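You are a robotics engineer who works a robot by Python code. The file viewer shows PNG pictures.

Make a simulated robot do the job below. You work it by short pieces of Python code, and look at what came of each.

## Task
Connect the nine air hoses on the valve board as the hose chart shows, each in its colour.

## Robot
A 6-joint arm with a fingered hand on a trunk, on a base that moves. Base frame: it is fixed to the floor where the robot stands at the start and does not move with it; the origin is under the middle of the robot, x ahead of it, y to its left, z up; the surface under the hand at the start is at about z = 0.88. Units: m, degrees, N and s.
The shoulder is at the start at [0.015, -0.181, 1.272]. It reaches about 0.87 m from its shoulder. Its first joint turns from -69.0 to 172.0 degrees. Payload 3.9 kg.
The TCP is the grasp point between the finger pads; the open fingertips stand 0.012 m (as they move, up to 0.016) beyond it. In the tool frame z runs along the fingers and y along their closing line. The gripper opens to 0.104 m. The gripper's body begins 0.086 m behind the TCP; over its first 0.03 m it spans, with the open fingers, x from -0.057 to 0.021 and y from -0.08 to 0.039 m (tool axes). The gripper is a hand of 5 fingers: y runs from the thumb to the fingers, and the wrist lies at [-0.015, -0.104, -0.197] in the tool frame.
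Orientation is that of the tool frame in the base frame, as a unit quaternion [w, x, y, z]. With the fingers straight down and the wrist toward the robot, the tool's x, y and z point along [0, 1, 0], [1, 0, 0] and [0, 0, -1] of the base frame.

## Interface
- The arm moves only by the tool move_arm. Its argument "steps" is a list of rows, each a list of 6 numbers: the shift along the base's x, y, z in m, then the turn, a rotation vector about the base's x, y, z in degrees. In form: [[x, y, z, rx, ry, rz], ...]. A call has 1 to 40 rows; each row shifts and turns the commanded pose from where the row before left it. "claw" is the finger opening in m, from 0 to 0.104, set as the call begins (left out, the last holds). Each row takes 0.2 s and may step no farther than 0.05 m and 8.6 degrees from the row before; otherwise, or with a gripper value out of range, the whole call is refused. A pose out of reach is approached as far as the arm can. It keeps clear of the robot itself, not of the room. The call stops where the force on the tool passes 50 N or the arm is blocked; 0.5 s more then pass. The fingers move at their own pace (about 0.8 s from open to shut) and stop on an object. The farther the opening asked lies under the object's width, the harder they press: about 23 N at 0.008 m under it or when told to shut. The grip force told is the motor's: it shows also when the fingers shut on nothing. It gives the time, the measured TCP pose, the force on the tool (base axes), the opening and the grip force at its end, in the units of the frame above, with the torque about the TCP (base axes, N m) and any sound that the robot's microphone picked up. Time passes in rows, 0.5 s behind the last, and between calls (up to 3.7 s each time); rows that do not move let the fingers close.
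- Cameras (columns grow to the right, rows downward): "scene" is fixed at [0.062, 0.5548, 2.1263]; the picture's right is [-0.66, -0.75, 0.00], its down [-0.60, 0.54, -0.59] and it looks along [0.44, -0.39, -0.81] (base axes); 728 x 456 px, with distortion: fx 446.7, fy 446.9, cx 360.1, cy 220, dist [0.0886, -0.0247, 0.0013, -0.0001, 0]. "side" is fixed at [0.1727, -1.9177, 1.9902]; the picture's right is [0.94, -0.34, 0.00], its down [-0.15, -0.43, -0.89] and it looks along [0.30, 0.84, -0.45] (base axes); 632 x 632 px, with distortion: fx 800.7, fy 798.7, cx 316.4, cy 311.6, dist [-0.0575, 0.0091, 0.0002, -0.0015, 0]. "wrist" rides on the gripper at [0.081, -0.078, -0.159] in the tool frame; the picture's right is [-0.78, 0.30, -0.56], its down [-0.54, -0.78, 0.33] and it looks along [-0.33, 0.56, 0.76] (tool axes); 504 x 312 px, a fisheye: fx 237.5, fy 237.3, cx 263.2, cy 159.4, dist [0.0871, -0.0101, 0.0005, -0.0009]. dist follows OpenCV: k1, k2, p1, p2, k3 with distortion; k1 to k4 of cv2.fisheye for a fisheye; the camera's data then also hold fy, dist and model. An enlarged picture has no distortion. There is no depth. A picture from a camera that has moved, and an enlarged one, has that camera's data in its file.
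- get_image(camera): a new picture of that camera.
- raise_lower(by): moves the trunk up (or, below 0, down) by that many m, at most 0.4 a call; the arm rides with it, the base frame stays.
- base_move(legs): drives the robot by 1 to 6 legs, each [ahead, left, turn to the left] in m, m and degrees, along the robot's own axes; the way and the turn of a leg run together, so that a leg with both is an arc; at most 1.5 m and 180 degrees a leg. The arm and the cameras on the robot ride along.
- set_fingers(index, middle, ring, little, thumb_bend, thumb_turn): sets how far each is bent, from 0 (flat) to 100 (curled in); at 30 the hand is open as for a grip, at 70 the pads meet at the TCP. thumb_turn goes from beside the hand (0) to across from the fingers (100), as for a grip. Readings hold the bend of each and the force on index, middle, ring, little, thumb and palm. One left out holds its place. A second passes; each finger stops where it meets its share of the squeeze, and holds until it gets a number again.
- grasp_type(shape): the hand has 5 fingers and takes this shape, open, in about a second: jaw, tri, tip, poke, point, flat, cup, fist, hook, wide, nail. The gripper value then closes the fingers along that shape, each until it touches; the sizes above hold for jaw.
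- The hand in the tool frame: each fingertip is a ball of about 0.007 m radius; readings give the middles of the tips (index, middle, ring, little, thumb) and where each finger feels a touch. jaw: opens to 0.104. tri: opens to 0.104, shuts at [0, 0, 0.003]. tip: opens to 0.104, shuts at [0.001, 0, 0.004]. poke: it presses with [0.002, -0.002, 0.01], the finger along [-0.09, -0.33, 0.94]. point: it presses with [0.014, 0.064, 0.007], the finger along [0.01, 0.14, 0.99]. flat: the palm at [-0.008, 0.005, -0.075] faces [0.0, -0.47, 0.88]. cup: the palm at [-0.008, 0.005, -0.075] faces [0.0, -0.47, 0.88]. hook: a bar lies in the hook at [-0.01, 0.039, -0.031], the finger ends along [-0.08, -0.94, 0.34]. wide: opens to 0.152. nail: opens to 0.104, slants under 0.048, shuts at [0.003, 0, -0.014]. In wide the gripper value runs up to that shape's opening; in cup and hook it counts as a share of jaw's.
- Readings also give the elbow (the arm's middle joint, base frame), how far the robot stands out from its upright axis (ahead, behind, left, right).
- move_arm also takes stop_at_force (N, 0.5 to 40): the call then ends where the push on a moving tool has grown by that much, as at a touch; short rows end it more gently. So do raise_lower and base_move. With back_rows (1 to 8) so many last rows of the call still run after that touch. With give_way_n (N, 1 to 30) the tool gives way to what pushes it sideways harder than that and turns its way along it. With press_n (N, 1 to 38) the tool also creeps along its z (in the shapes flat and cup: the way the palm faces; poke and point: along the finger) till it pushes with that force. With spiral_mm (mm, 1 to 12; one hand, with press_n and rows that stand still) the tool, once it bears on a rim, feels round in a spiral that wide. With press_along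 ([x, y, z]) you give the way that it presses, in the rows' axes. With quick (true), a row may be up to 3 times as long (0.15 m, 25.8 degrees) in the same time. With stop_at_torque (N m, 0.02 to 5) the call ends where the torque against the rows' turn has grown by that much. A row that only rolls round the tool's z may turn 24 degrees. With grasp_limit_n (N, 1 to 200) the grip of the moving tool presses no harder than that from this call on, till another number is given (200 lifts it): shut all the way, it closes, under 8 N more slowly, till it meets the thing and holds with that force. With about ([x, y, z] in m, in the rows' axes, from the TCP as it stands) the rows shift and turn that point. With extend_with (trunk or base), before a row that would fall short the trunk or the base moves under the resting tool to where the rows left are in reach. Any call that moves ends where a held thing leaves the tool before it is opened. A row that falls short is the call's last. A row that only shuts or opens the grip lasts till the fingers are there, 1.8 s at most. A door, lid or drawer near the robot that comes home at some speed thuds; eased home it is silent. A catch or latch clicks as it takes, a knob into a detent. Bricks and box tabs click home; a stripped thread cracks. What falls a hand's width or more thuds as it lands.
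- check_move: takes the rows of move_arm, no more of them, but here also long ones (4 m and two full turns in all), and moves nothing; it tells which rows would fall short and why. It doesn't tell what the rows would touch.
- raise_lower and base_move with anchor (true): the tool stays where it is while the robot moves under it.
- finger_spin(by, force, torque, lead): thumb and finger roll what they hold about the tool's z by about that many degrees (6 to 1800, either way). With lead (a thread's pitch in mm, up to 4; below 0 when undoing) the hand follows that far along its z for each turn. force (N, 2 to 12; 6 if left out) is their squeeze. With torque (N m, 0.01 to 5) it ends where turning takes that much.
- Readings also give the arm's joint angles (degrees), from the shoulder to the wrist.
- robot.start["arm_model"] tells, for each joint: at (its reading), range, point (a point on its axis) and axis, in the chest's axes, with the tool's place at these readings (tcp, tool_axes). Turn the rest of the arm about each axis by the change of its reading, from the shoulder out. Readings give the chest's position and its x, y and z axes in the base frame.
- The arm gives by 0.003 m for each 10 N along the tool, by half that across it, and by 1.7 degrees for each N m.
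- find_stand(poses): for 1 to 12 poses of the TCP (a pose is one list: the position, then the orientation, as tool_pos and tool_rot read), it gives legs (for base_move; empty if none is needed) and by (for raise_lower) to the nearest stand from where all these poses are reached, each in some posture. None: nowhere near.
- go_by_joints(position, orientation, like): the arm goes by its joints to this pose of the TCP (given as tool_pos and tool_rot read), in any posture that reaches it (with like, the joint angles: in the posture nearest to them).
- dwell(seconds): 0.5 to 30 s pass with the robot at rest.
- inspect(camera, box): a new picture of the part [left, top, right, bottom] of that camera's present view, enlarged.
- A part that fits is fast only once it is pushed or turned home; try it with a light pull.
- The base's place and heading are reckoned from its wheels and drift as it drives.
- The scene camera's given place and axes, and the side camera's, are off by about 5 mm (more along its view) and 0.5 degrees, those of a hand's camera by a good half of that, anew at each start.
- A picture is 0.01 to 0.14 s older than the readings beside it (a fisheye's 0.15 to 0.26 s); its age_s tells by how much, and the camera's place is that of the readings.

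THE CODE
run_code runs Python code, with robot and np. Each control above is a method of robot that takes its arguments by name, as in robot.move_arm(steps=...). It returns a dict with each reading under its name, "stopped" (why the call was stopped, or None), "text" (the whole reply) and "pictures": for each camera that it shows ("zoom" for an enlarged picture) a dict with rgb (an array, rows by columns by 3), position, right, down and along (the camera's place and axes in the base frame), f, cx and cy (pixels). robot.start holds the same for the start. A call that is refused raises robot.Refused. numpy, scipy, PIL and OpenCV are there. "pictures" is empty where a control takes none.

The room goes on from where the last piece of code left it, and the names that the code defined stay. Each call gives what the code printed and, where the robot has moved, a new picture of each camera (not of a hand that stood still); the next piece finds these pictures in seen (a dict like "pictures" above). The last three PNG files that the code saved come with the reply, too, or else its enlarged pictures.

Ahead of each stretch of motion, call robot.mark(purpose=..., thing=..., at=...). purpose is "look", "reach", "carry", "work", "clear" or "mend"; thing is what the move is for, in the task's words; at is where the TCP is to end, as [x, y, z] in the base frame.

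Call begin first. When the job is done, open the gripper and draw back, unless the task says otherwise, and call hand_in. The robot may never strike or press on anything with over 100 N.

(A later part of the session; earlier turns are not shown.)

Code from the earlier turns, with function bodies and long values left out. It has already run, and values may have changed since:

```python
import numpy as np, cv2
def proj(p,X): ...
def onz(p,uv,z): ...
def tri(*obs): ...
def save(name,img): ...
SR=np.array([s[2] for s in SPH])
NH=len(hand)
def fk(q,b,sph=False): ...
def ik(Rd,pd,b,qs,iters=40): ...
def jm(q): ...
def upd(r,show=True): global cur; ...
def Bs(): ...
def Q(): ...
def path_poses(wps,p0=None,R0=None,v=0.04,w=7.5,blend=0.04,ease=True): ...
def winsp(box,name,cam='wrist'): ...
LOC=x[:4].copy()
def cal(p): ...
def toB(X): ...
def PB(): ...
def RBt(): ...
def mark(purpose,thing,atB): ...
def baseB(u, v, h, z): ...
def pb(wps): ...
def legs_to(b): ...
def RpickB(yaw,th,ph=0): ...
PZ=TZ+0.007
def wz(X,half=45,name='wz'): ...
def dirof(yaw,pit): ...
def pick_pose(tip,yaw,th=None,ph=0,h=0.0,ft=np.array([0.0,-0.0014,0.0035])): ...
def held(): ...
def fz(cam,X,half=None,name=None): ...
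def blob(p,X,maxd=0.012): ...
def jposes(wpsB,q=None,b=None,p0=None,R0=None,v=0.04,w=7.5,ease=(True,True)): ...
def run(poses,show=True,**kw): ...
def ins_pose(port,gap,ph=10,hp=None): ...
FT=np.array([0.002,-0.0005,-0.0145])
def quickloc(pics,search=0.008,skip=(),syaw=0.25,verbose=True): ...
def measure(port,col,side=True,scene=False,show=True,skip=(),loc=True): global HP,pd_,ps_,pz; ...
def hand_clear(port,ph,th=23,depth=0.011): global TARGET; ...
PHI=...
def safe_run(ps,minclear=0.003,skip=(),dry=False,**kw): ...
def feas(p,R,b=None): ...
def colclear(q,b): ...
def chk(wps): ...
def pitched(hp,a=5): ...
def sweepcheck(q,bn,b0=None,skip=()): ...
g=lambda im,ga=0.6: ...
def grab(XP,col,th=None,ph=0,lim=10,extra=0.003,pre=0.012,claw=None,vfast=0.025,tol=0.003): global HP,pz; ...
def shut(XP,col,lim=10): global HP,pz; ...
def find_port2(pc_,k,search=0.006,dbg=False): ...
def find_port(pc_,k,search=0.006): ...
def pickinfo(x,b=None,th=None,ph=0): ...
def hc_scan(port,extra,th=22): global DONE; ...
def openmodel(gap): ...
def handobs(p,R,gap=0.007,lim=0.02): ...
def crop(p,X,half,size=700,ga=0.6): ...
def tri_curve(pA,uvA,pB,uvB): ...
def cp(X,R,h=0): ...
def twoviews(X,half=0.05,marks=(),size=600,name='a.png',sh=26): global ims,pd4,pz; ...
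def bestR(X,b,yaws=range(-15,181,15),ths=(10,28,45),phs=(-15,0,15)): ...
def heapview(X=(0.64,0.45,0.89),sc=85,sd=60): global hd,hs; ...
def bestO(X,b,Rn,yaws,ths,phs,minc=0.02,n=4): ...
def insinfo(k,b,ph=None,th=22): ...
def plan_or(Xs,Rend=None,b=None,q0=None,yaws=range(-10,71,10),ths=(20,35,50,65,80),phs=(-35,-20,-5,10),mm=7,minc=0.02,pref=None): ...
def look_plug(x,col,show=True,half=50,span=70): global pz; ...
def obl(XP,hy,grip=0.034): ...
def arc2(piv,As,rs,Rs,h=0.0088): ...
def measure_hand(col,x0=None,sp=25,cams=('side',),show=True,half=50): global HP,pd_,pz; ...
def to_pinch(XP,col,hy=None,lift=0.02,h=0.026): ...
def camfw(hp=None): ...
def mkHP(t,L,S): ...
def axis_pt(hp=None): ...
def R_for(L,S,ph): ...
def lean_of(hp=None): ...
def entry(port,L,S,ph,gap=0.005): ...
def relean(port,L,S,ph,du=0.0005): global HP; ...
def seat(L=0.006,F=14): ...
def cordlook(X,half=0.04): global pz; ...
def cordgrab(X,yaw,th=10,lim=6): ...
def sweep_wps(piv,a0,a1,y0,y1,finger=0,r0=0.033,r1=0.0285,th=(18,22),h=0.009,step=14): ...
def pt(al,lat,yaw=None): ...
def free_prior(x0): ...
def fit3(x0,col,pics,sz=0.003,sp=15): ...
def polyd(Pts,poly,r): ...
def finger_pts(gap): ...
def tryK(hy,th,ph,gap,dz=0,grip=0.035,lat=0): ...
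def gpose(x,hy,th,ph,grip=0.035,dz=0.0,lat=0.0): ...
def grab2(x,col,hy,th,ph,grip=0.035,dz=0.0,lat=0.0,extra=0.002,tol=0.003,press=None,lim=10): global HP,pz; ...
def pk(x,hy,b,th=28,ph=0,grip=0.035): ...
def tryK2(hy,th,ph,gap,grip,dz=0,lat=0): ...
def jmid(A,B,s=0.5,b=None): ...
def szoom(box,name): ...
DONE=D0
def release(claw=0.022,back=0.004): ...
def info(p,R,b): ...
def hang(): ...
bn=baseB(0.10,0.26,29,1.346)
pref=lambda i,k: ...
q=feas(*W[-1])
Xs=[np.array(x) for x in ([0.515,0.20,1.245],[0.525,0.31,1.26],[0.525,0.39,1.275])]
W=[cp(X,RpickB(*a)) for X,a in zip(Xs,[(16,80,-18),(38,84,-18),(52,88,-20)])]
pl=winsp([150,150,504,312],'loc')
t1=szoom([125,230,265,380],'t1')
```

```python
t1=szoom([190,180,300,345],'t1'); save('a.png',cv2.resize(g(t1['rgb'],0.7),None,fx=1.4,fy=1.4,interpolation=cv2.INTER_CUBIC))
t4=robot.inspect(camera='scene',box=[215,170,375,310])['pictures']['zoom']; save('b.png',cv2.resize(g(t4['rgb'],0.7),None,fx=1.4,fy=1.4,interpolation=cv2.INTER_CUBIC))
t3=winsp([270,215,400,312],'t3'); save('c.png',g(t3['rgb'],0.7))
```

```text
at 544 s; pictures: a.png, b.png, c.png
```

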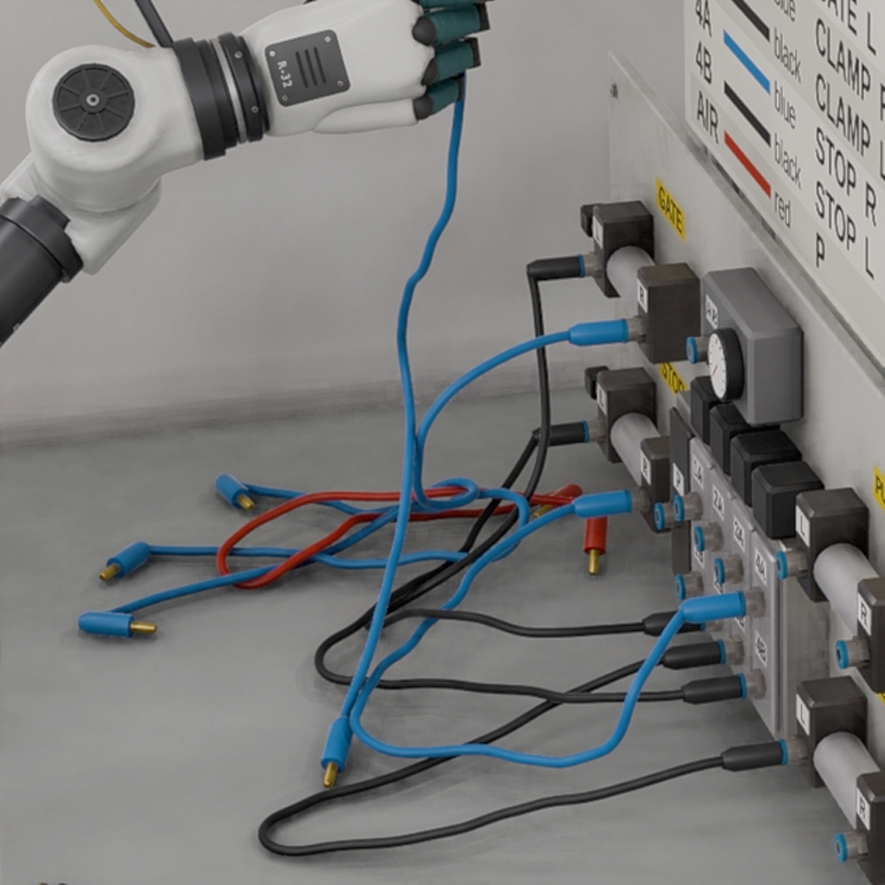

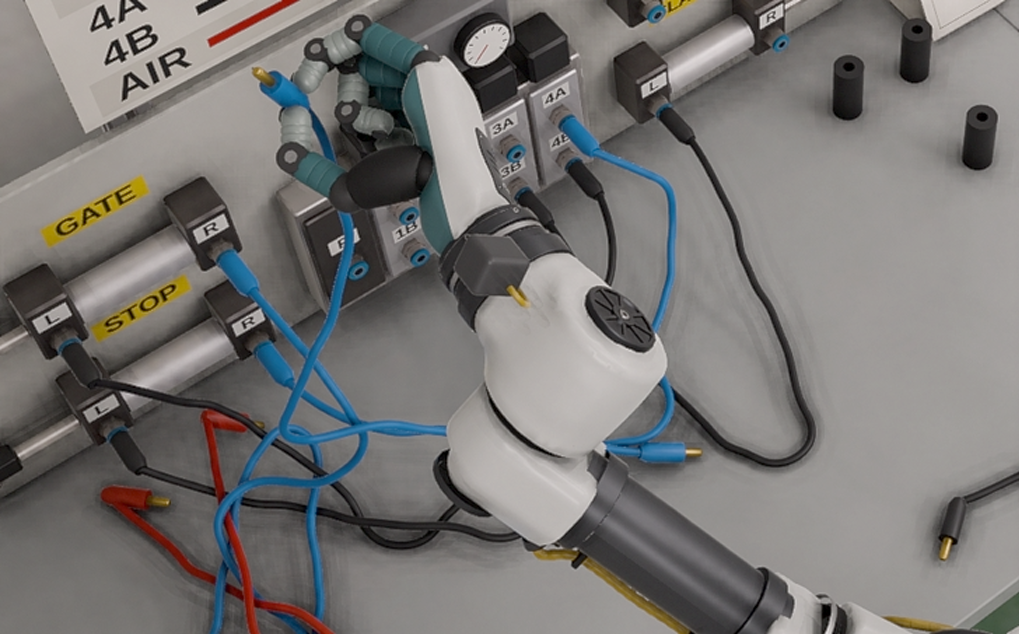

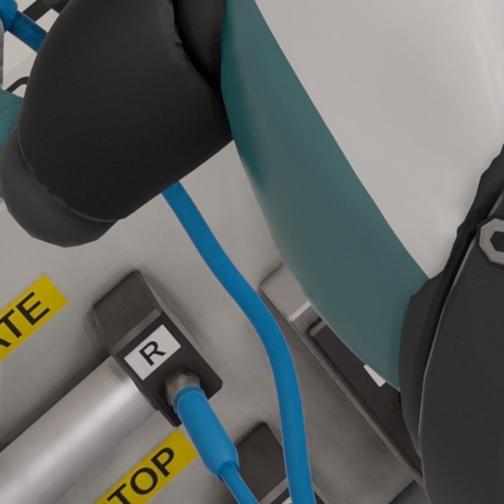

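```python
quickloc([t3],search=0.015,skip=DONE-{'GATE R'}) if False else None
b=Bs()
for G in ([0.50,0.25],[0.52,0.30],[0.50,0.32]):
    print(G,[(y,(lambda q: None if q is None else (round(jm(q)),round(colclear(q,b)*1000),round(q[4])))(feas(*cp(np.r_[G,0.889],RpickB(y,28,0))))) for y in (120,140,160,175,190,205)])
D0=set(DONE); DONE=D0|{'PUSHER R'}; print('CLAMP R with PUSHER R in',[(ph,hand_clear('CLAMP R',ph,27)) for ph in (-8,-3,3)]); DONE=D0
Kb=np.array([0.4505,0.0956,0.889,123,0])
for u in (-0.05,0.0,0.05,0.10):
  for v in (0.0,0.1,0.2,0.26):
    for h in (20,30,45):
        b=baseB(u,v,h,1.346); r_=pk(Kb,125,b)
        if r_ is None or r_[0]<12 or r_[1]<-20: continue
        print((u,v,h),r_,insinfo('1B',b,th=26),insinfo('PUSHER R',b,th=26))
```

```text
[0.5, 0.25] [(120, (22, 65, 38)), (140, (27, 94, 59)), (160, (35, 92, 69)), (175, (22, 78, 71)), (190, (8, 59, 68)), (205, None)]
[0.52, 0.3] [(120, (27, 13, 32)), (140, (32, 43, 50)), (160, (30, 48, 60)), (175, (18, 41, 62)), (190, (6, 28, 59)), (205, None)]
[0.5, 0.32] [(120, (25, -27, 27)), (140, (30, 17, 45)), (160, (28, 27, 56)), (175, (17, 22, 58)), (190, (6, 6, 56)), (205, None)]
CLAMP R with PUSHER R in [(-8, (7, 'spacer', 24)), (-3, (7, 'spacer', 24)), (3, (5, 'spacer', 24))]
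(-0.05, 0.0, 30) (37, 30, 97) [None, None] [None, None]
(-0.05, 0.0, 45) (38, 125, 106) [None, None] [None, (29, 27)]
(-0.05, 0.1, 20) (41, 46, 94) [None, None] [None, None]
(-0.05, 0.1, 30) (43, 109, 101) [None, None] [None, None]
(-0.05, 0.1, 45) (32, 215, 107) [None, None] [None, (42, 32)]
(-0.05, 0.2, 20) (51, 117, 92) [None, None] [None, None]
(-0.05, 0.2, 30) (46, 190, 98) [None, None] [None, None]
(-0.05, 0.26, 20) (54, 153, 88) [None, None] [None, None]
(-0.05, 0.26, 30) (46, 229, 92) [None, None] [None, None]
(0.0, 0.0, 30) (34, 16, 107) [None, None] [None, (32, 30)]
(0.0, 0.0, 45) (30, 113, 114) [None, None] [(9, 7), (58, 19)]
(0.0, 0.1, 20) (39, 44, 105) [None, None] [None, (24, 22)]
(0.0, 0.1, 30) (34, 111, 110) [None, None] [None, (46, 30)]
(0.0, 0.1, 45) (23, 172, 114) [None, None] [(32, 30), (67, 19)]
(0.0, 0.2, 20) (41, 131, 103) [None, None] [None, (31, 29)]
(0.0, 0.2, 30) (36, 214, 108) [None, None] [None, (50, 33)]
(0.0, 0.26, 20) (45, 177, 99) [None, None] [None, (27, 25)]
(0.0, 0.26, 30) (29, 269, 101) [None, None] [None, (47, 37)]
(0.05, 0.0, 30) (29, -7, 115) [None, None] [(22, 20), (57, 20)]
(0.05, 0.0, 45) (23, 83, 121) [None, None] [(52, 21), (75, 9)]
(0.05, 0.1, 20) (30, 40, 114) [None, None] [None, (54, 27)]
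(0.05, 0.1, 30) (26, 109, 118) [None, None] [(39, 33), (67, 19)]
(0.05, 0.1, 45) (17, 138, 119) [None, None] [(62, 22), (85, 11)]
(0.05, 0.2, 20) (32, 148, 112) [None, None] [(17, 15), (58, 29)]
(0.05, 0.2, 30) (26, 175, 116) [None, None] [(43, 36), (71, 22)]
(0.05, 0.26, 20) (35, 207, 109) [None, None] [None, (58, 32)]
(0.1, 0.0, 45) (18, 38, 126) [None, None] [(72, 11), (90, 1)]
(0.1, 0.1, 20) (23, 33, 121) [None, None] [(49, 29), (72, 19)]
(0.1, 0.1, 30) (19, 74, 125) [None, None] [(63, 22), (83, 12)]
(0.1, 0.1, 45) (12, 102, 124) [None, None] [(81, 13), (101, 6)]
(0.1, 0.2, 20) (24, 132, 120) [None, None] [(53, 31), (76, 20)]
(0.1, 0.2, 30) (14, 143, 121) [None, (21, 16)] [(66, 24), (88, 14)]
(0.1, 0.26, 20) (27, 181, 117) [None, (20, 12)] [(52, 34), (76, 23)]
at 544 s; pictures: none, as the robot has not moved
```

```python
A=(PB(),RBt()); Rp=RpickB(180,28,0); G=np.array([0.505,0.315,0.889])
B=cp(np.array([0.70,0.30,1.20]),RpickB(55,45,-5)); E=cp(G+[0.01,0,0.05],Rp)
print(feas(*B).round(0),feas(*E).round(0)); pm,Rm=jmid(B,E); print(pm,(Rm@FT+pm))
W=[B,(np.array([0.615,0.31,1.06]),Rm),E,cp(G+[0,0,0.008],Rp)]
print([None if feas(*x) is None else feas(*x).round(0) for x in W])
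safe_run(jposes(W,v=0.03),skip=('table',),dry=True)
```

```text
[ 27.  -5.   0. 120. -24. -88.  65.] [  13.   15.    0.  102.   63. -106.  -31.]
[0.6274 0.3486 1.0132] [0.6298 0.3465 1.0275]
[array([ 27.,  -5.,   0., 120., -24., -88.,  65.]), array([  19.,   14.,    0.,  121.,   30., -104.,   25.]), array([  13.,   15.,    0.,  102.,   63., -106.,  -31.]), array([  11.,   13.,    0.,   97.,   60., -102.,  -37.])]
  sim 28 rows ok True margin 9 maxstep 10 q [  11.   13.    0.   97.   60. -102.  -37.] {}
    (0.76,0.33,1.27) (0.75,0.28,1.24) (0.71,0.30,1.20) (0.69,0.33,1.15) (0.66,0.32,1.11) (0.63,0.31,1.07) (0.59,0.32,1.04) (0.55,0.33,1.01) (0.52,0.32,0.95) (0.50,0.32,0.88)
NOT RUN True {} every row is in reach
at 544 s; pictures: scene, wrist, side
```

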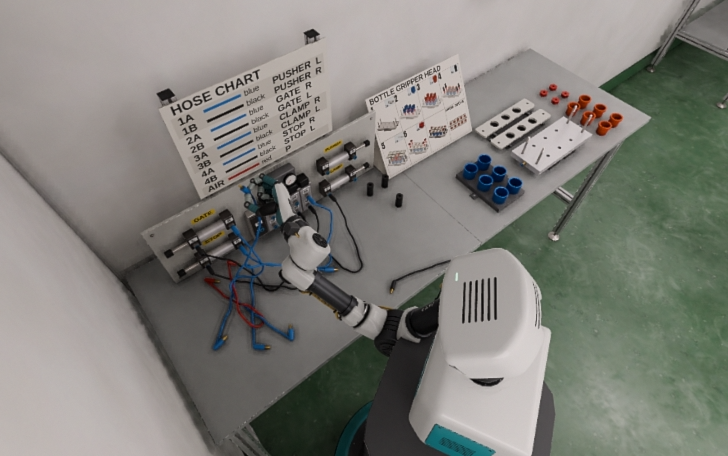

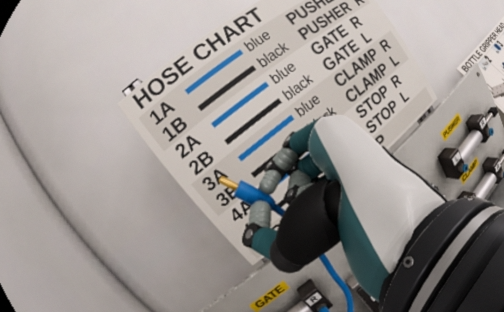

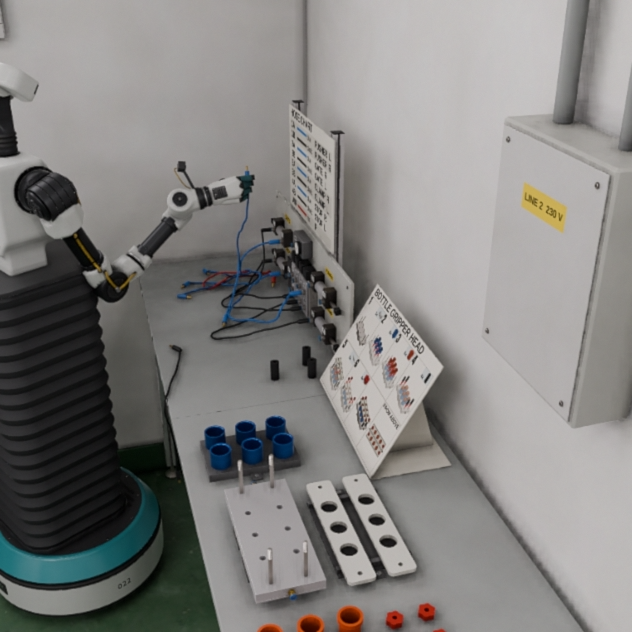

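```python
mark('mend','set the blue hose down in the free strip',W[-1][0])
if safe_run(jposes(W[:2],v=0.028),skip=('table',)):
    t1=szoom([150,220,320,390],'t1'); save('a.png',cv2.resize(g(t1['rgb'],0.7),None,fx=1.4,fy=1.4,interpolation=cv2.INTER_CUBIC))
```

```text
sim 18 rows ok True margin 11 maxstep 9 q [  19.   14.    0.  121.   30. -104.   25.] {}
    (0.75,0.29,1.26) (0.72,0.29,1.21) (0.70,0.32,1.17) (0.67,0.34,1.14) (0.64,0.33,1.10) (0.61,0.31,1.06)
t 547.9 p [0.6288, 0.2548, 1.0602] F [0.4, 0.0, -1.5] T [0.04, -0.03, -0.01] gap 0.0062 grip 4.1 q [19.5, 12.4, 0.0, 120.3, 27.7, -104.6, 23.9] | stop: None ['touch: [[0.0012, 0.0041, -0.0096], -, -, -, [0.0004, -0.0081, -0.0089]]', "joints allow a turn about the tool's z of: [30.0, -90.0]"]
at 548 s; pictures: scene, wrist, side, a.png
```

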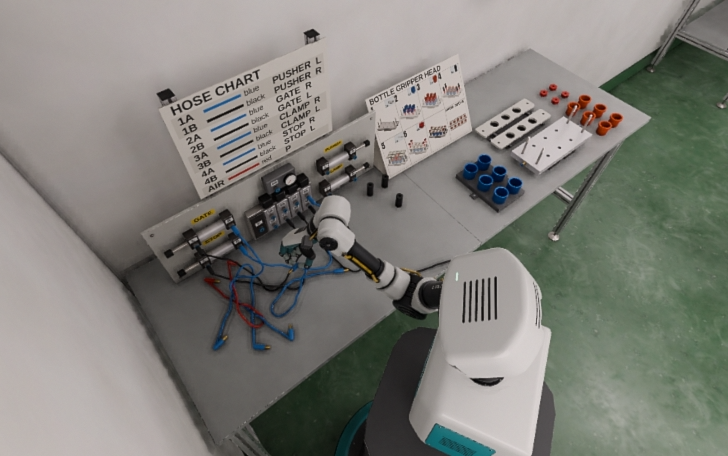

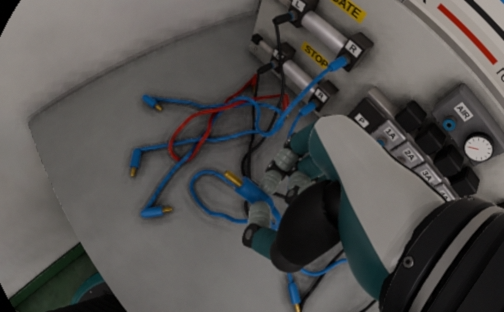

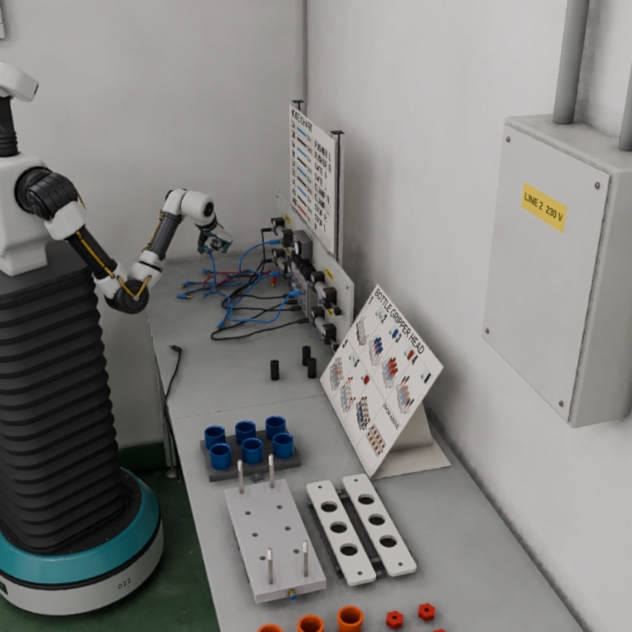

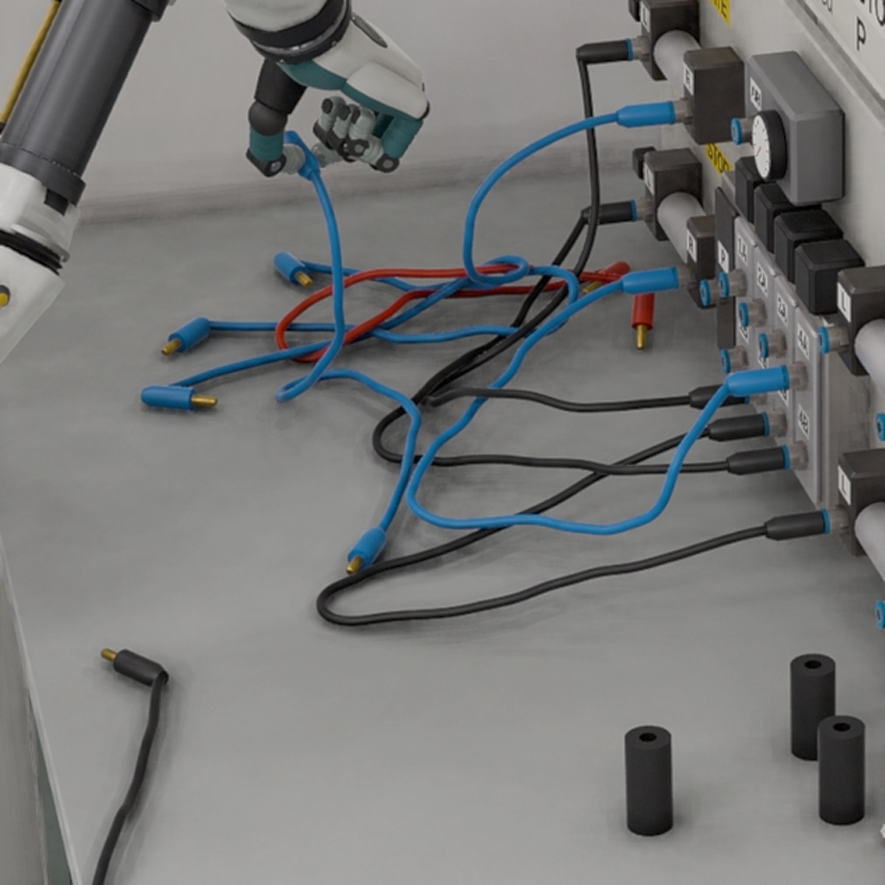

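```python
def blk():
    t2=szoom([160,335,195,365],'t2'); bb=blob(cal(t2),np.array([0.453,0.09,0.889]),0.02); return onz(cal(t2),bb[0],0.889).round(4)
print(blk())
pl=winsp([360,60,504,200],'loc'); quickloc([pl],search=0.012,skip=DONE)
G=np.array([0.705,-0.035,0.889])
for y in (-25,-15,-5): print(y,feas(*cp(G,RpickB(y,28,0))),handobs(*cp(G,RpickB(y,28,0)),0.023,0.05))
Rp=RpickB(-18,28,0); E=cp(G+[-0.005,0.01,0.05],Rp)
Xs=[np.array(x) for x in ([0.64,0.22,1.06],[0.665,0.12,1.03],[0.69,0.03,0.985])]
pref=lambda i,k: (k[1]-28)**2*0.3+abs(k[2])*1+(k[0]-[85,45,10][i])**2*0.2
W=plan_or(Xs+[G+[-0.003,0.006,0.04]],Rend=Rp,yaws=range(0,111,10),ths=(5,15,25,35),phs=(-20,-10,0,10),pref=pref,cc=-0.03)
safe_run(jposes(W,v=0.03),skip=('table',),dry=True)
```

```text
[0.4528 0.0924 0.889 ]
loc shift [-3.   1.  -0.4] -0.0 [('AIR', np.float64(0.0))]
-25 [ 14.8309  23.9431   0.      68.3571 -20.4254 -95.2347 145.4707] {}
-15 [  9.2272  25.5879   0.      74.8978 -19.4282 -90.2191 139.4641] {'spacer': (49, 17)}
-5 [  3.8051  27.8588   0.      80.4001 -17.4193 -84.3778 134.0299] {'spacer': (47, 17)}
[((80, 15, 10), 10), ((50, 15, 0), 18), ((10, 25, 0), 18), (None, 16)]
  sim 20 rows ok True margin 10 maxstep 7 q [ 10.  27.   0.  81. -18. -99. 139.] {}
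    (0.62,0.29,1.06) (0.64,0.23,1.05) (0.65,0.16,1.03) (0.67,0.11,1.01) (0.69,0.06,0.99) (0.70,0.01,0.95) (0.71,-0.03,0.92)
NOT RUN True {} every row is in reach
at 548 s; pictures: scene, wrist, side, 929_zoom.png, 930_zoom.png
```

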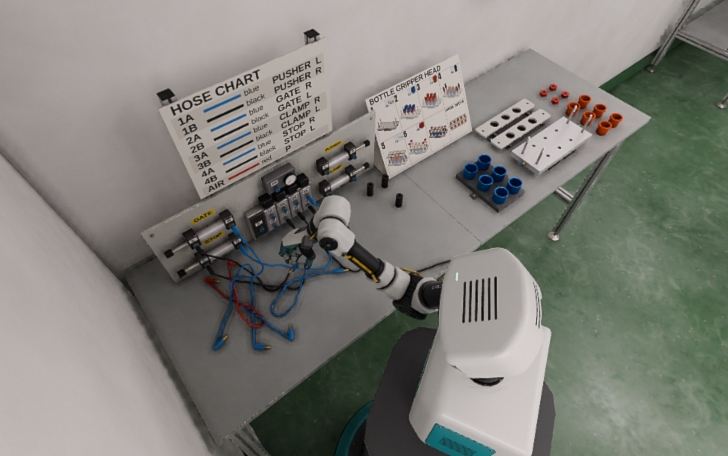

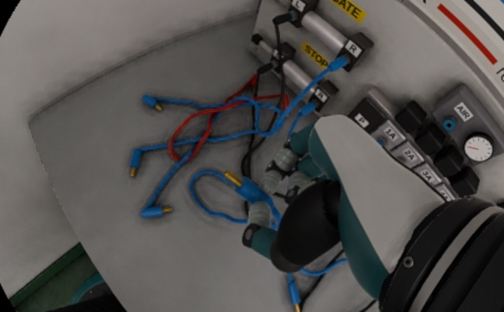

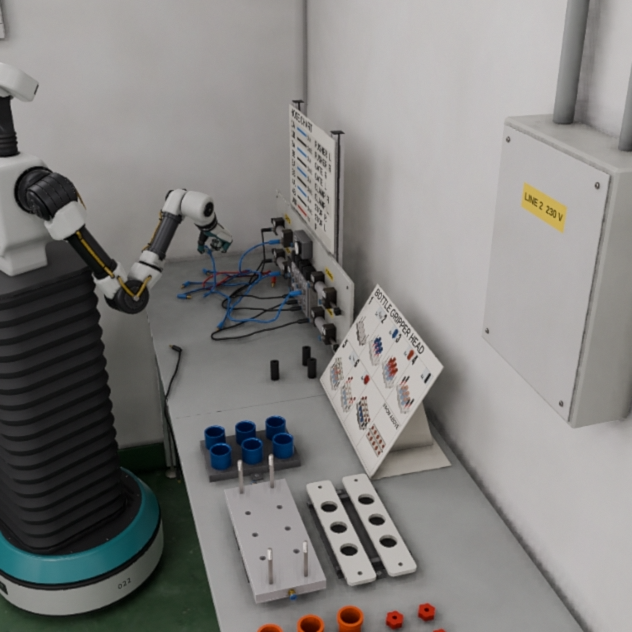

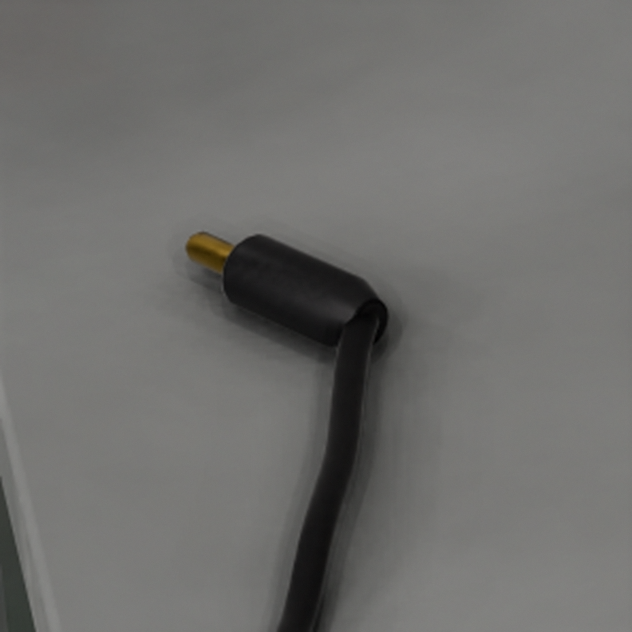

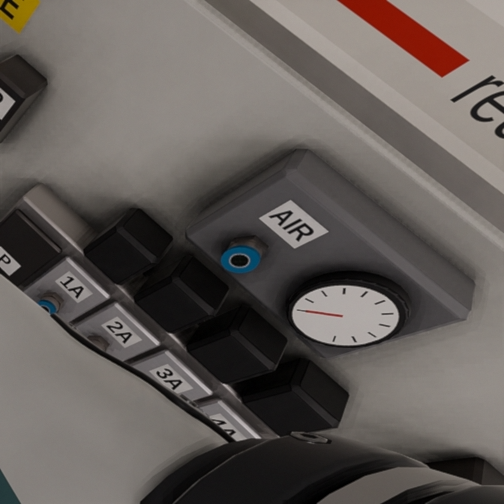

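```python
def elbowz(ps):
    q=Q(); m=9
    for p,R in ps:
        q,_=ik(R,p,Bs(),q); C=fk(q,Bs(),True)[2]; m=min(m,(toB(C)[NH:,2]-SR[NH:]).min())
    return round(m,3)
ps=jposes(W,v=0.028); print(elbowz(ps)); mark('carry','blue hose end to port CLAMP R',W[-1][0])
if safe_run(ps,skip=('table',)):
    t1=szoom([150,250,340,400],'t1'); save('a.png',cv2.resize(g(t1['rgb'],0.7),None,fx=1.4,fy=1.4,interpolation=cv2.INTER_CUBIC)); print(blk())
    HP=mkHP([0.040,-0.003,-0.012],-5,0); measure_hand('blue')
```

```text
0.983
  sim 20 rows ok True margin 10 maxstep 7 q [ 10.  27.   0.  81. -18. -99. 139.] {}
    (0.62,0.29,1.06) (0.64,0.23,1.05) (0.65,0.17,1.03) (0.67,0.11,1.01) (0.69,0.06,0.99) (0.70,0.01,0.95) (0.71,-0.03,0.92)
t 552.4 p [0.6939, -0.0953, 0.9149] F [0.1, -0.1, -0.4] T [-0.02, 0.05, 0.0] gap 0.0061 grip 4.6 q [10.1, 25.6, 0.0, 80.8, -19.9, -99.2, 138.3] | stop: None ['touch: [[0.001, 0.0042, -0.009], -, -, -, [-0.0011, -0.0082, -0.0076]]', "joints allow a turn about the tool's z of: [40.0, -130.0]"]
[0.4525 0.0921 0.889 ]
tri [-0.2 -3.7 -7.3] 0.4
[  0.7358  -0.0407   0.9345 -18.4279  17.8353]
in hand: tip [ 0.0368 -0.0018 -0.0016] lean 10.9 skew 1.4 grip@37.5 mm, axis beyond contacts -0.3 mm, lateral -0.7
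[  0.7358  -0.0407   0.9345 -19.6537  17.3816] [45, 42]
at 553 s; pictures: scene, wrist, side, a.png, o1.png
```

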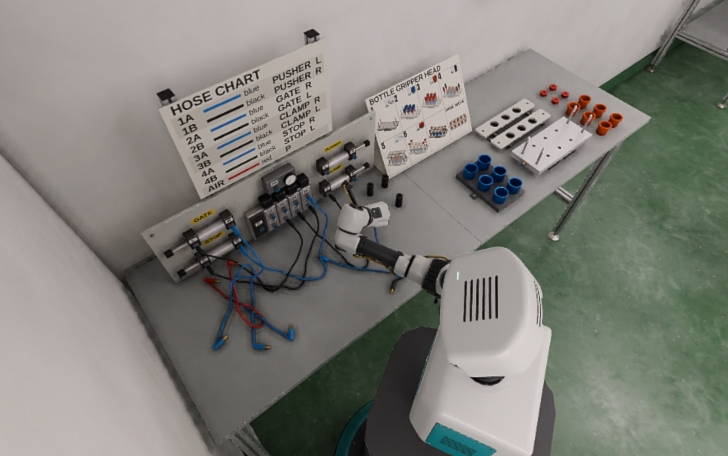

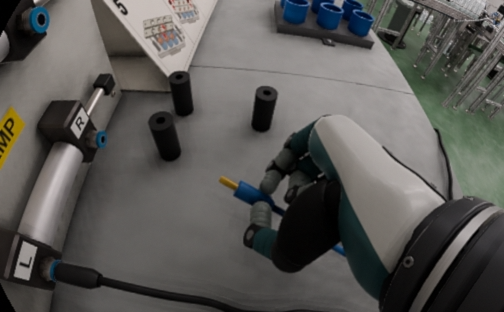

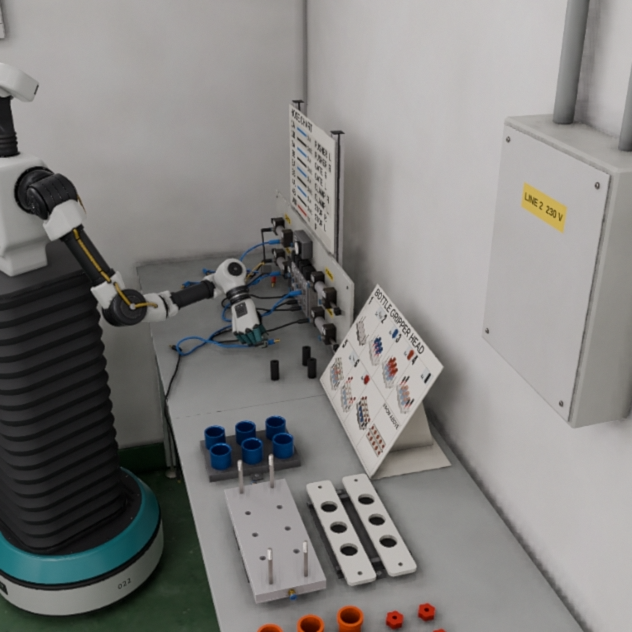

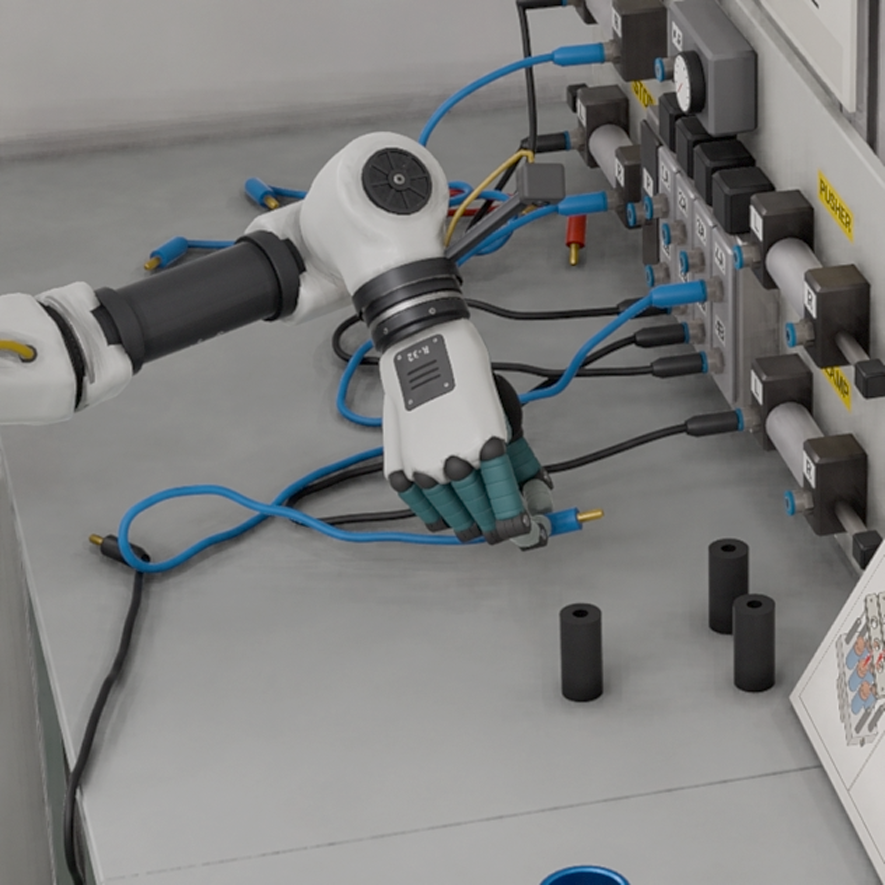

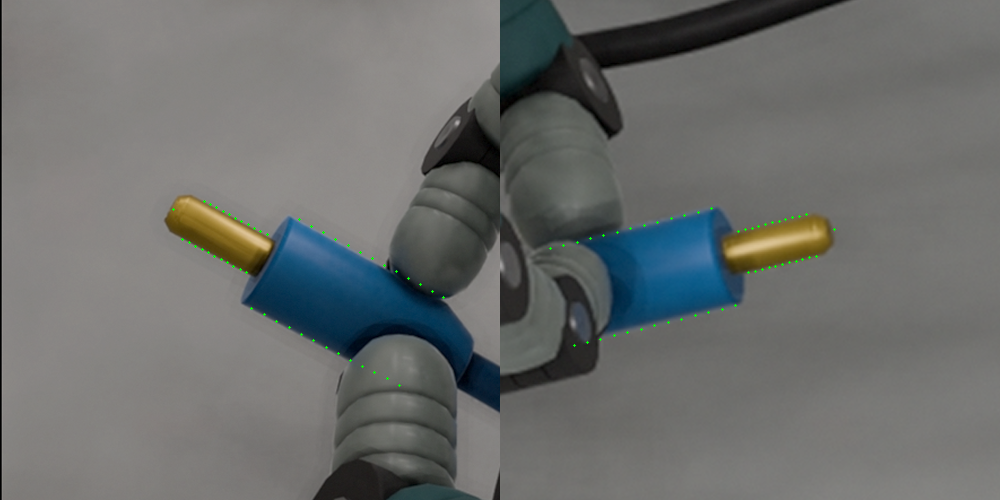

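```python
G=np.array([0.742,-0.03,0.889]); Rp=RpickB(-15,28,0); print(handobs(*cp(G,Rp),0.023,0.05))
w=[cp(G+[-0.004,0,0.022],Rp),cp(G+[0,0,0.006],Rp)]
mark('mend','set the blue plug down for a deeper pinch',w[-1][0])
run(path_poses(pb(w),v=0.014,w=4),stop_at_force=None) if False else run(path_poses(pb(w),v=0.014,w=4))
x0=held(); x0[2]=PZ; x0[4]=0; x0[:2]=(G+0.036*dirof(x0[3],0))[:2]
upd(robot.move_arm(steps=[[0]*6],claw=0.022))
XP=look_plug(x0,'blue'); print(blk())
t1=szoom([150,250,340,400],'t1'); save('a.png',cv2.resize(g(t1['rgb'],0.7),None,fx=1.4,fy=1.4,interpolation=cv2.INTER_CUBIC))
```

```text
{'spacer': (49, 18)}
t 554.5 p [0.7372, -0.0975, 0.8809] F [-0.5, -0.2, 1.2] T [0.05, -0.01, 0.01] gap 0.0064 grip 4.6 q [17.9, 23.7, 0.0, 63.9, -22.7, -86.9, 136.8] | stop: None ['touch: [[-0.0004, 0.0036, -0.0079], -, -, -, [-0.0013, -0.0075, -0.0064]]', "joints allow a turn about the tool's z of: [50.0, -120.0]"]
t 555.8 p [0.7382, -0.0975, 0.88] F [0.8, 1.3, 0.3] T [0.03, -0.05, 0.03] gap 0.0223 grip 0.0 q [17.8, 23.7, 0.0, 63.9, -22.7, -86.8, 136.8] | stop: None ['mean force: [-0.04, -0.02, 0.5]', "joints allow a turn about the tool's z of: [50.0, -120.0]"]
plug [  0.778   -0.0366   0.8889 -10.9833   0.1705] [55] moved [ 1.4  3.3 -0.1] 5.0 True
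[0.4525 0.0921 0.889 ]
at 556 s; pictures: scene, wrist, side, o1.png, a.png
```

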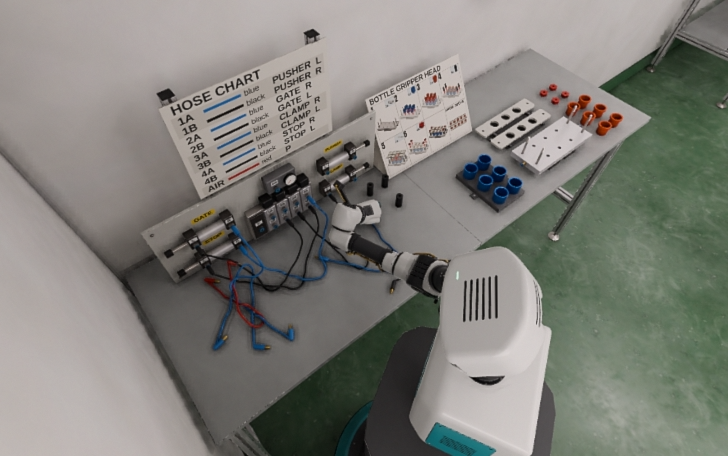

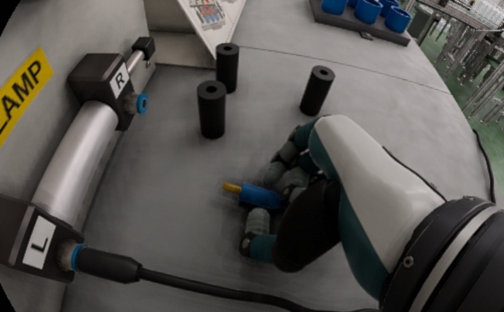

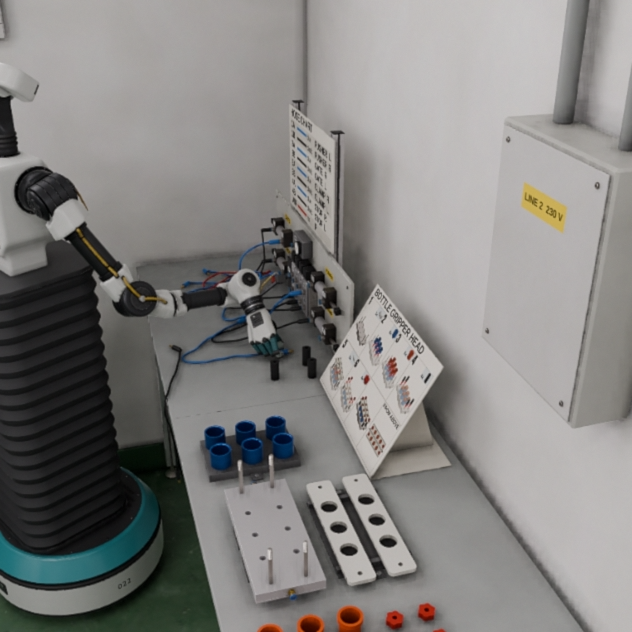

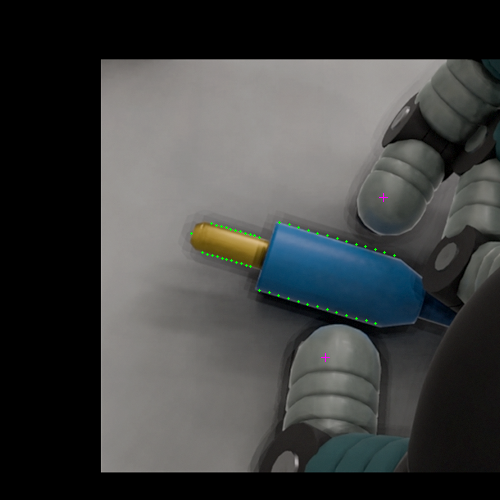

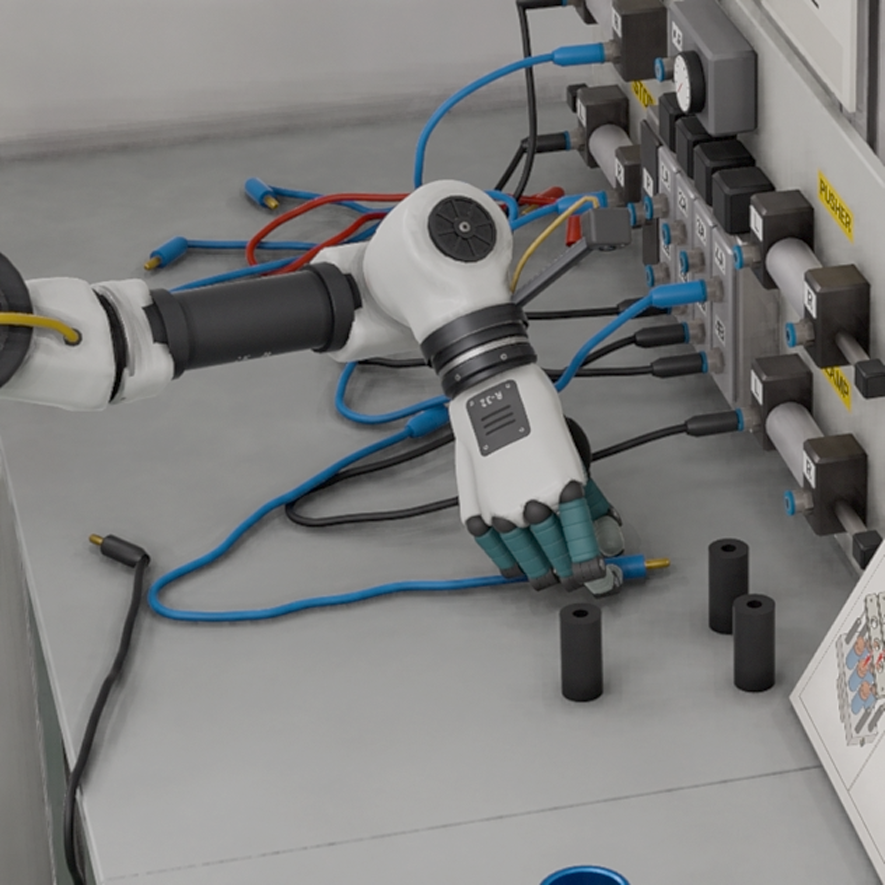

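```python
xg=obl(XP,-10,0.0345)
mark('reach','blue hose plug for CLAMP R',pick_pose(xg[:3],xg[3],h=0,ft=FT)[0])
print(grab(xg,'blue',extra=0.004,pre=0.005,vfast=0.006)); print(camfw())
```

```text
t 557.1 p [0.7363, -0.0972, 0.8751] F [-0.7, 0.1, 0.9] T [-0.03, 0.01, -0.04] gap 0.0224 grip 0.1 q [14.9, 24.4, 0.0, 66.4, -21.9, -83.6, 135.1] | stop: stopped in row 3: the force on the tool changed by as much as was asked; the commanded pose now lies on the row's line, as far along as the tool got ['touch: [[-0.0027, 0.0227, -0.008], -, -, -, -]', "joints allow a turn about the tool's z of: [50.0, -300.0]", "stopped in row 3: the force on the tool changed by as much as was asked; the commanded pose now lies on the row's line, as far along as the tool got"]
  down: err [-1.5  0.5  0.7] tips z [0.8889 0.8905] [array([ 0.7373, -0.0521,  0.8816]), None, None, None, None]
t 559.5 p [0.7366, -0.0977, 0.8733] F [0.3, 0.2, 2.8] T [0.04, 0.01, 0.0] gap 0.008 grip 10.2 q [15.0, 24.3, 0.0, 66.1, -22.0, -83.5, 135.1] | stop: None ['mean force: [0.4, -0.12, 2.35]', 'touch: [[0.0026, 0.0057, -0.0137], -, -, -, [0.0025, -0.0085, -0.0132]]', "joints allow a turn about the tool's z of: [50.0, -110.0]"]
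  closed [array([ 0.7426, -0.0363,  0.8874]), None, None, None, array([ 0.7454, -0.0223,  0.887 ])] [8.9, 0.0, 0.0, 0.0, 9.6, 0.0]
in hand: tip [ 0.0337 -0.0023  0.0014] lean 28.3 skew 0.5 grip@34.5 mm, axis beyond contacts -1.7 mm, lateral -1.2
True
-35.4
at 560 s; pictures: scene, wrist, side, o1.png
```

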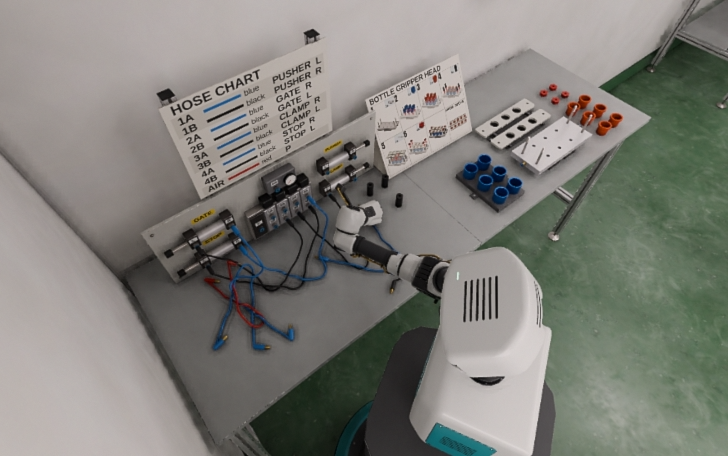

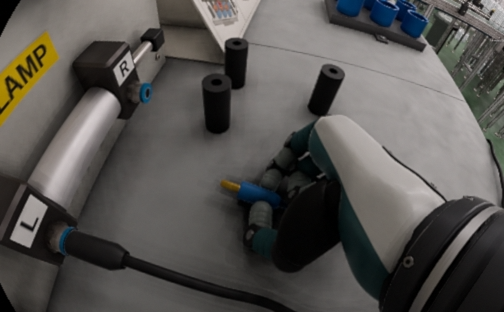

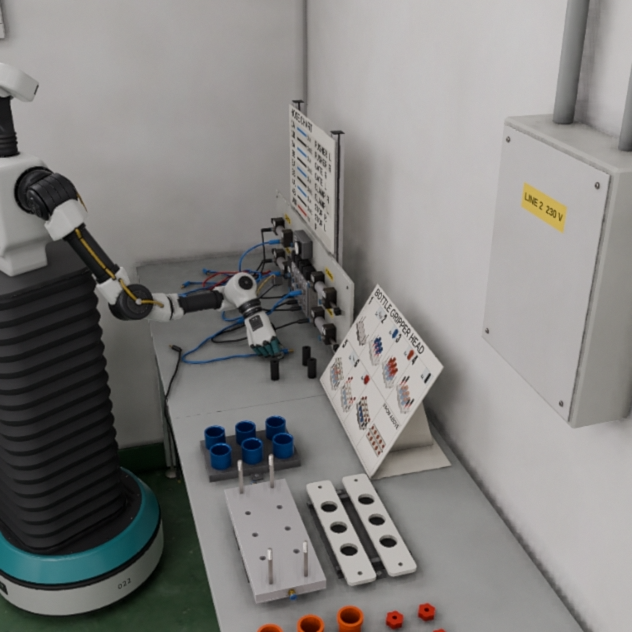

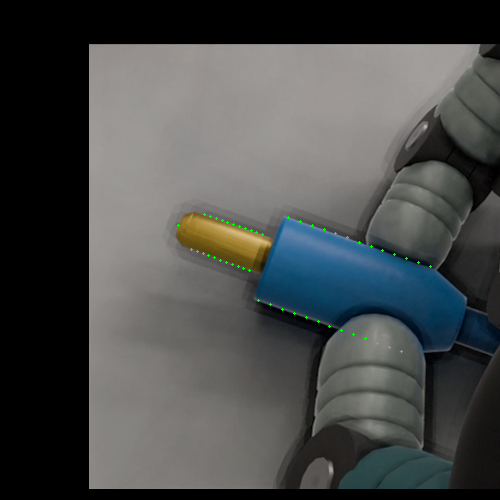

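```python
pl=winsp([110,30,270,150],'loc'); quickloc([pl],search=0.008,skip=DONE)
sp=np.array([0.795,-0.096,0.932]); pd_=fz('side',sp,half=14); pw=wz(sp,half=30)
o=[]
for p_ in (pw,pd_):
    im=g(p_['rgb'],0.6).copy(); c=cal(p_)
    for a in np.arange(0,360,20): cv2.drawMarker(im,tuple(int(round(x)) for x in proj(c,sp+0.011*dirof(a,0))),(0,255,0),cv2.MARKER_CROSS,4,1)
    o.append(cv2.resize(im,(500,500)))
save('a.png',np.hstack(o))
TARGET='CLAMP R'
for L in (24,27):
    hp=pitched(HP,28.3-L)
    for ph in (-12,-8,-4):
        print(L,ph,[handobs(*ins_pose('CLAMP R',gap,ph,hp=hp),0.007,0.015) for gap in (0.018,0.0,-0.012,-0.022)])
```

```text
loc shift [ 0.9 -2.4  0.2] -0.01 [('CLAMP R', np.float64(0.0))]
24 -12 [{'spacer': (12, 18)}, {'spacer': (8, 21)}, {'cyl': (6, 28), 'spacer': (7, 24)}, {'cyl': (-2, 28), 'ports': (14, 28), 'spacer': (7, 24)}]
24 -8 [{'spacer': (10, 18)}, {'spacer': (7, 21)}, {'cyl': (10, 28), 'spacer': (6, 24)}, {'cyl': (3, 28), 'spacer': (6, 24)}]
24 -4 [{'spacer': (8, 18)}, {'spacer': (6, 21)}, {'cyl': (15, 28), 'spacer': (5, 24)}, {'cyl': (9, 28), 'spacer': (5, 24)}]
27 -12 [{'spacer': (11, 18)}, {'spacer': (7, 21)}, {'cyl': (15, 28), 'spacer': (5, 24)}, {'cyl': (6, 28), 'spacer': (5, 24)}]
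27 -8 [{'spacer': (10, 18)}, {'spacer': (6, 21)}, {'spacer': (4, 24)}, {'cyl': (10, 28), 'spacer': (4, 24)}]
27 -4 [{'spacer': (8, 18)}, {'spacer': (5, 21)}, {'spacer': (3, 24)}, {'cyl': (15, 28), 'spacer': (3, 24)}]
at 560 s; pictures: a.png
```

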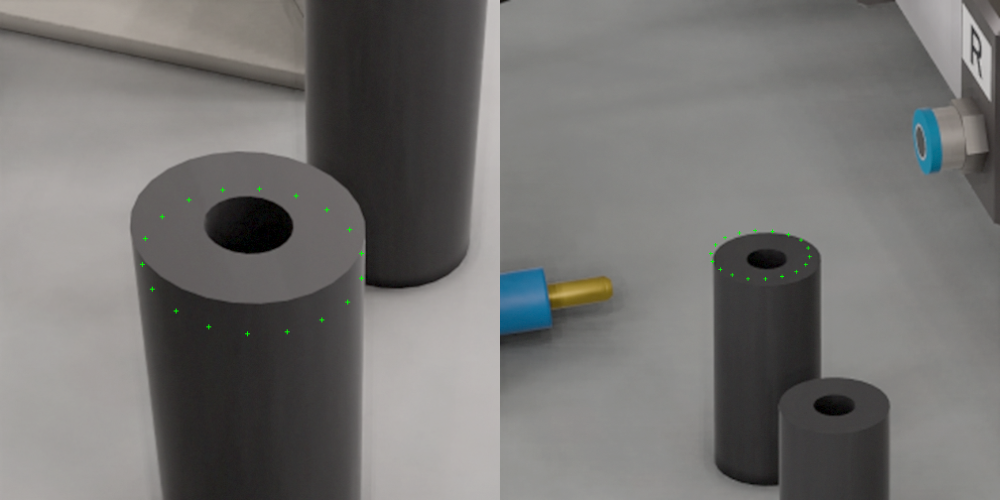

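```python
s1=pw['rgb'].shape[1]/500; s2=pd_['rgb'].shape[1]/500
X,e=tri((cal(pw),np.array([248,224])*s1),(cal(pd_),np.array([267,258])*s2)); print(X.round(4),e)
PHI['CLAMP R']=-9; hp=pitched(HP,3); p_,R_=ins_pose('CLAMP R',0.016,-9,hp=hp); p_=p_+[0,0.001,0.006]
w=[(PB()+[0.003,0,0.03],RBt()),(np.array([0.762,-0.045,0.945]),R_),(p_,R_)]
mark('carry','blue hose end to port CLAMP R',p_); TARGET='CLAMP R'
if safe_run(path_poses(pb(w),v=0.018,w=5),skip=('table',)):
    HP=hp; x2=measure('CLAMP R','blue'); print(camfw())
```

```text
[ 0.796  -0.0997  0.933 ] 0.00037753878583893355
  sim 9 rows ok True margin 28 maxstep 4 q [ 20.  31.   0.  63. -23. -79. 120.] {'cyl': (0.04, 8, 28), 'ports': (0.043, 8, 28), 'spacer': (0.016, 8, 18), 'plugs': (0.057, 4, 15)}
    (0.75,-0.04,0.91) (0.77,-0.05,0.93) (0.79,-0.07,0.93)
t 561.7 p [0.7778, -0.1409, 0.9297] F [0.3, 0.9, -0.7] T [0.02, 0.01, 0.03] gap 0.0082 grip 4.5 q [19.9, 29.8, 0.0, 62.8, -24.1, -79.6, 119.1] | stop: None ['touch: [[0.0034, 0.0064, -0.0155], -, -, -, [0.0021, -0.0083, -0.0138]]', "joints allow a turn about the tool's z of: [70.0, -100.0]"]
loc shift [-3.3  3.5  0.4] 0.0 [('CLAMP R', np.float64(0.1)), ('CLAMP R', np.float64(0.2)), ('PUSHER R', np.float64(0.1))]
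tri [0.9 2.4 4.2] 1.6
in hand: tip [ 0.0377 -0.0034 -0.0013] lean 18.9 skew -3.2 grip@37.4 mm, axis beyond contacts 1.3 mm, lateral -0.3
tip-port mm [-16.3   6.5   7.3] yaw 4.7 pitch 5.4 [42, 36]
-6.2
at 562 s; pictures: scene, wrist, side, o1.png
```

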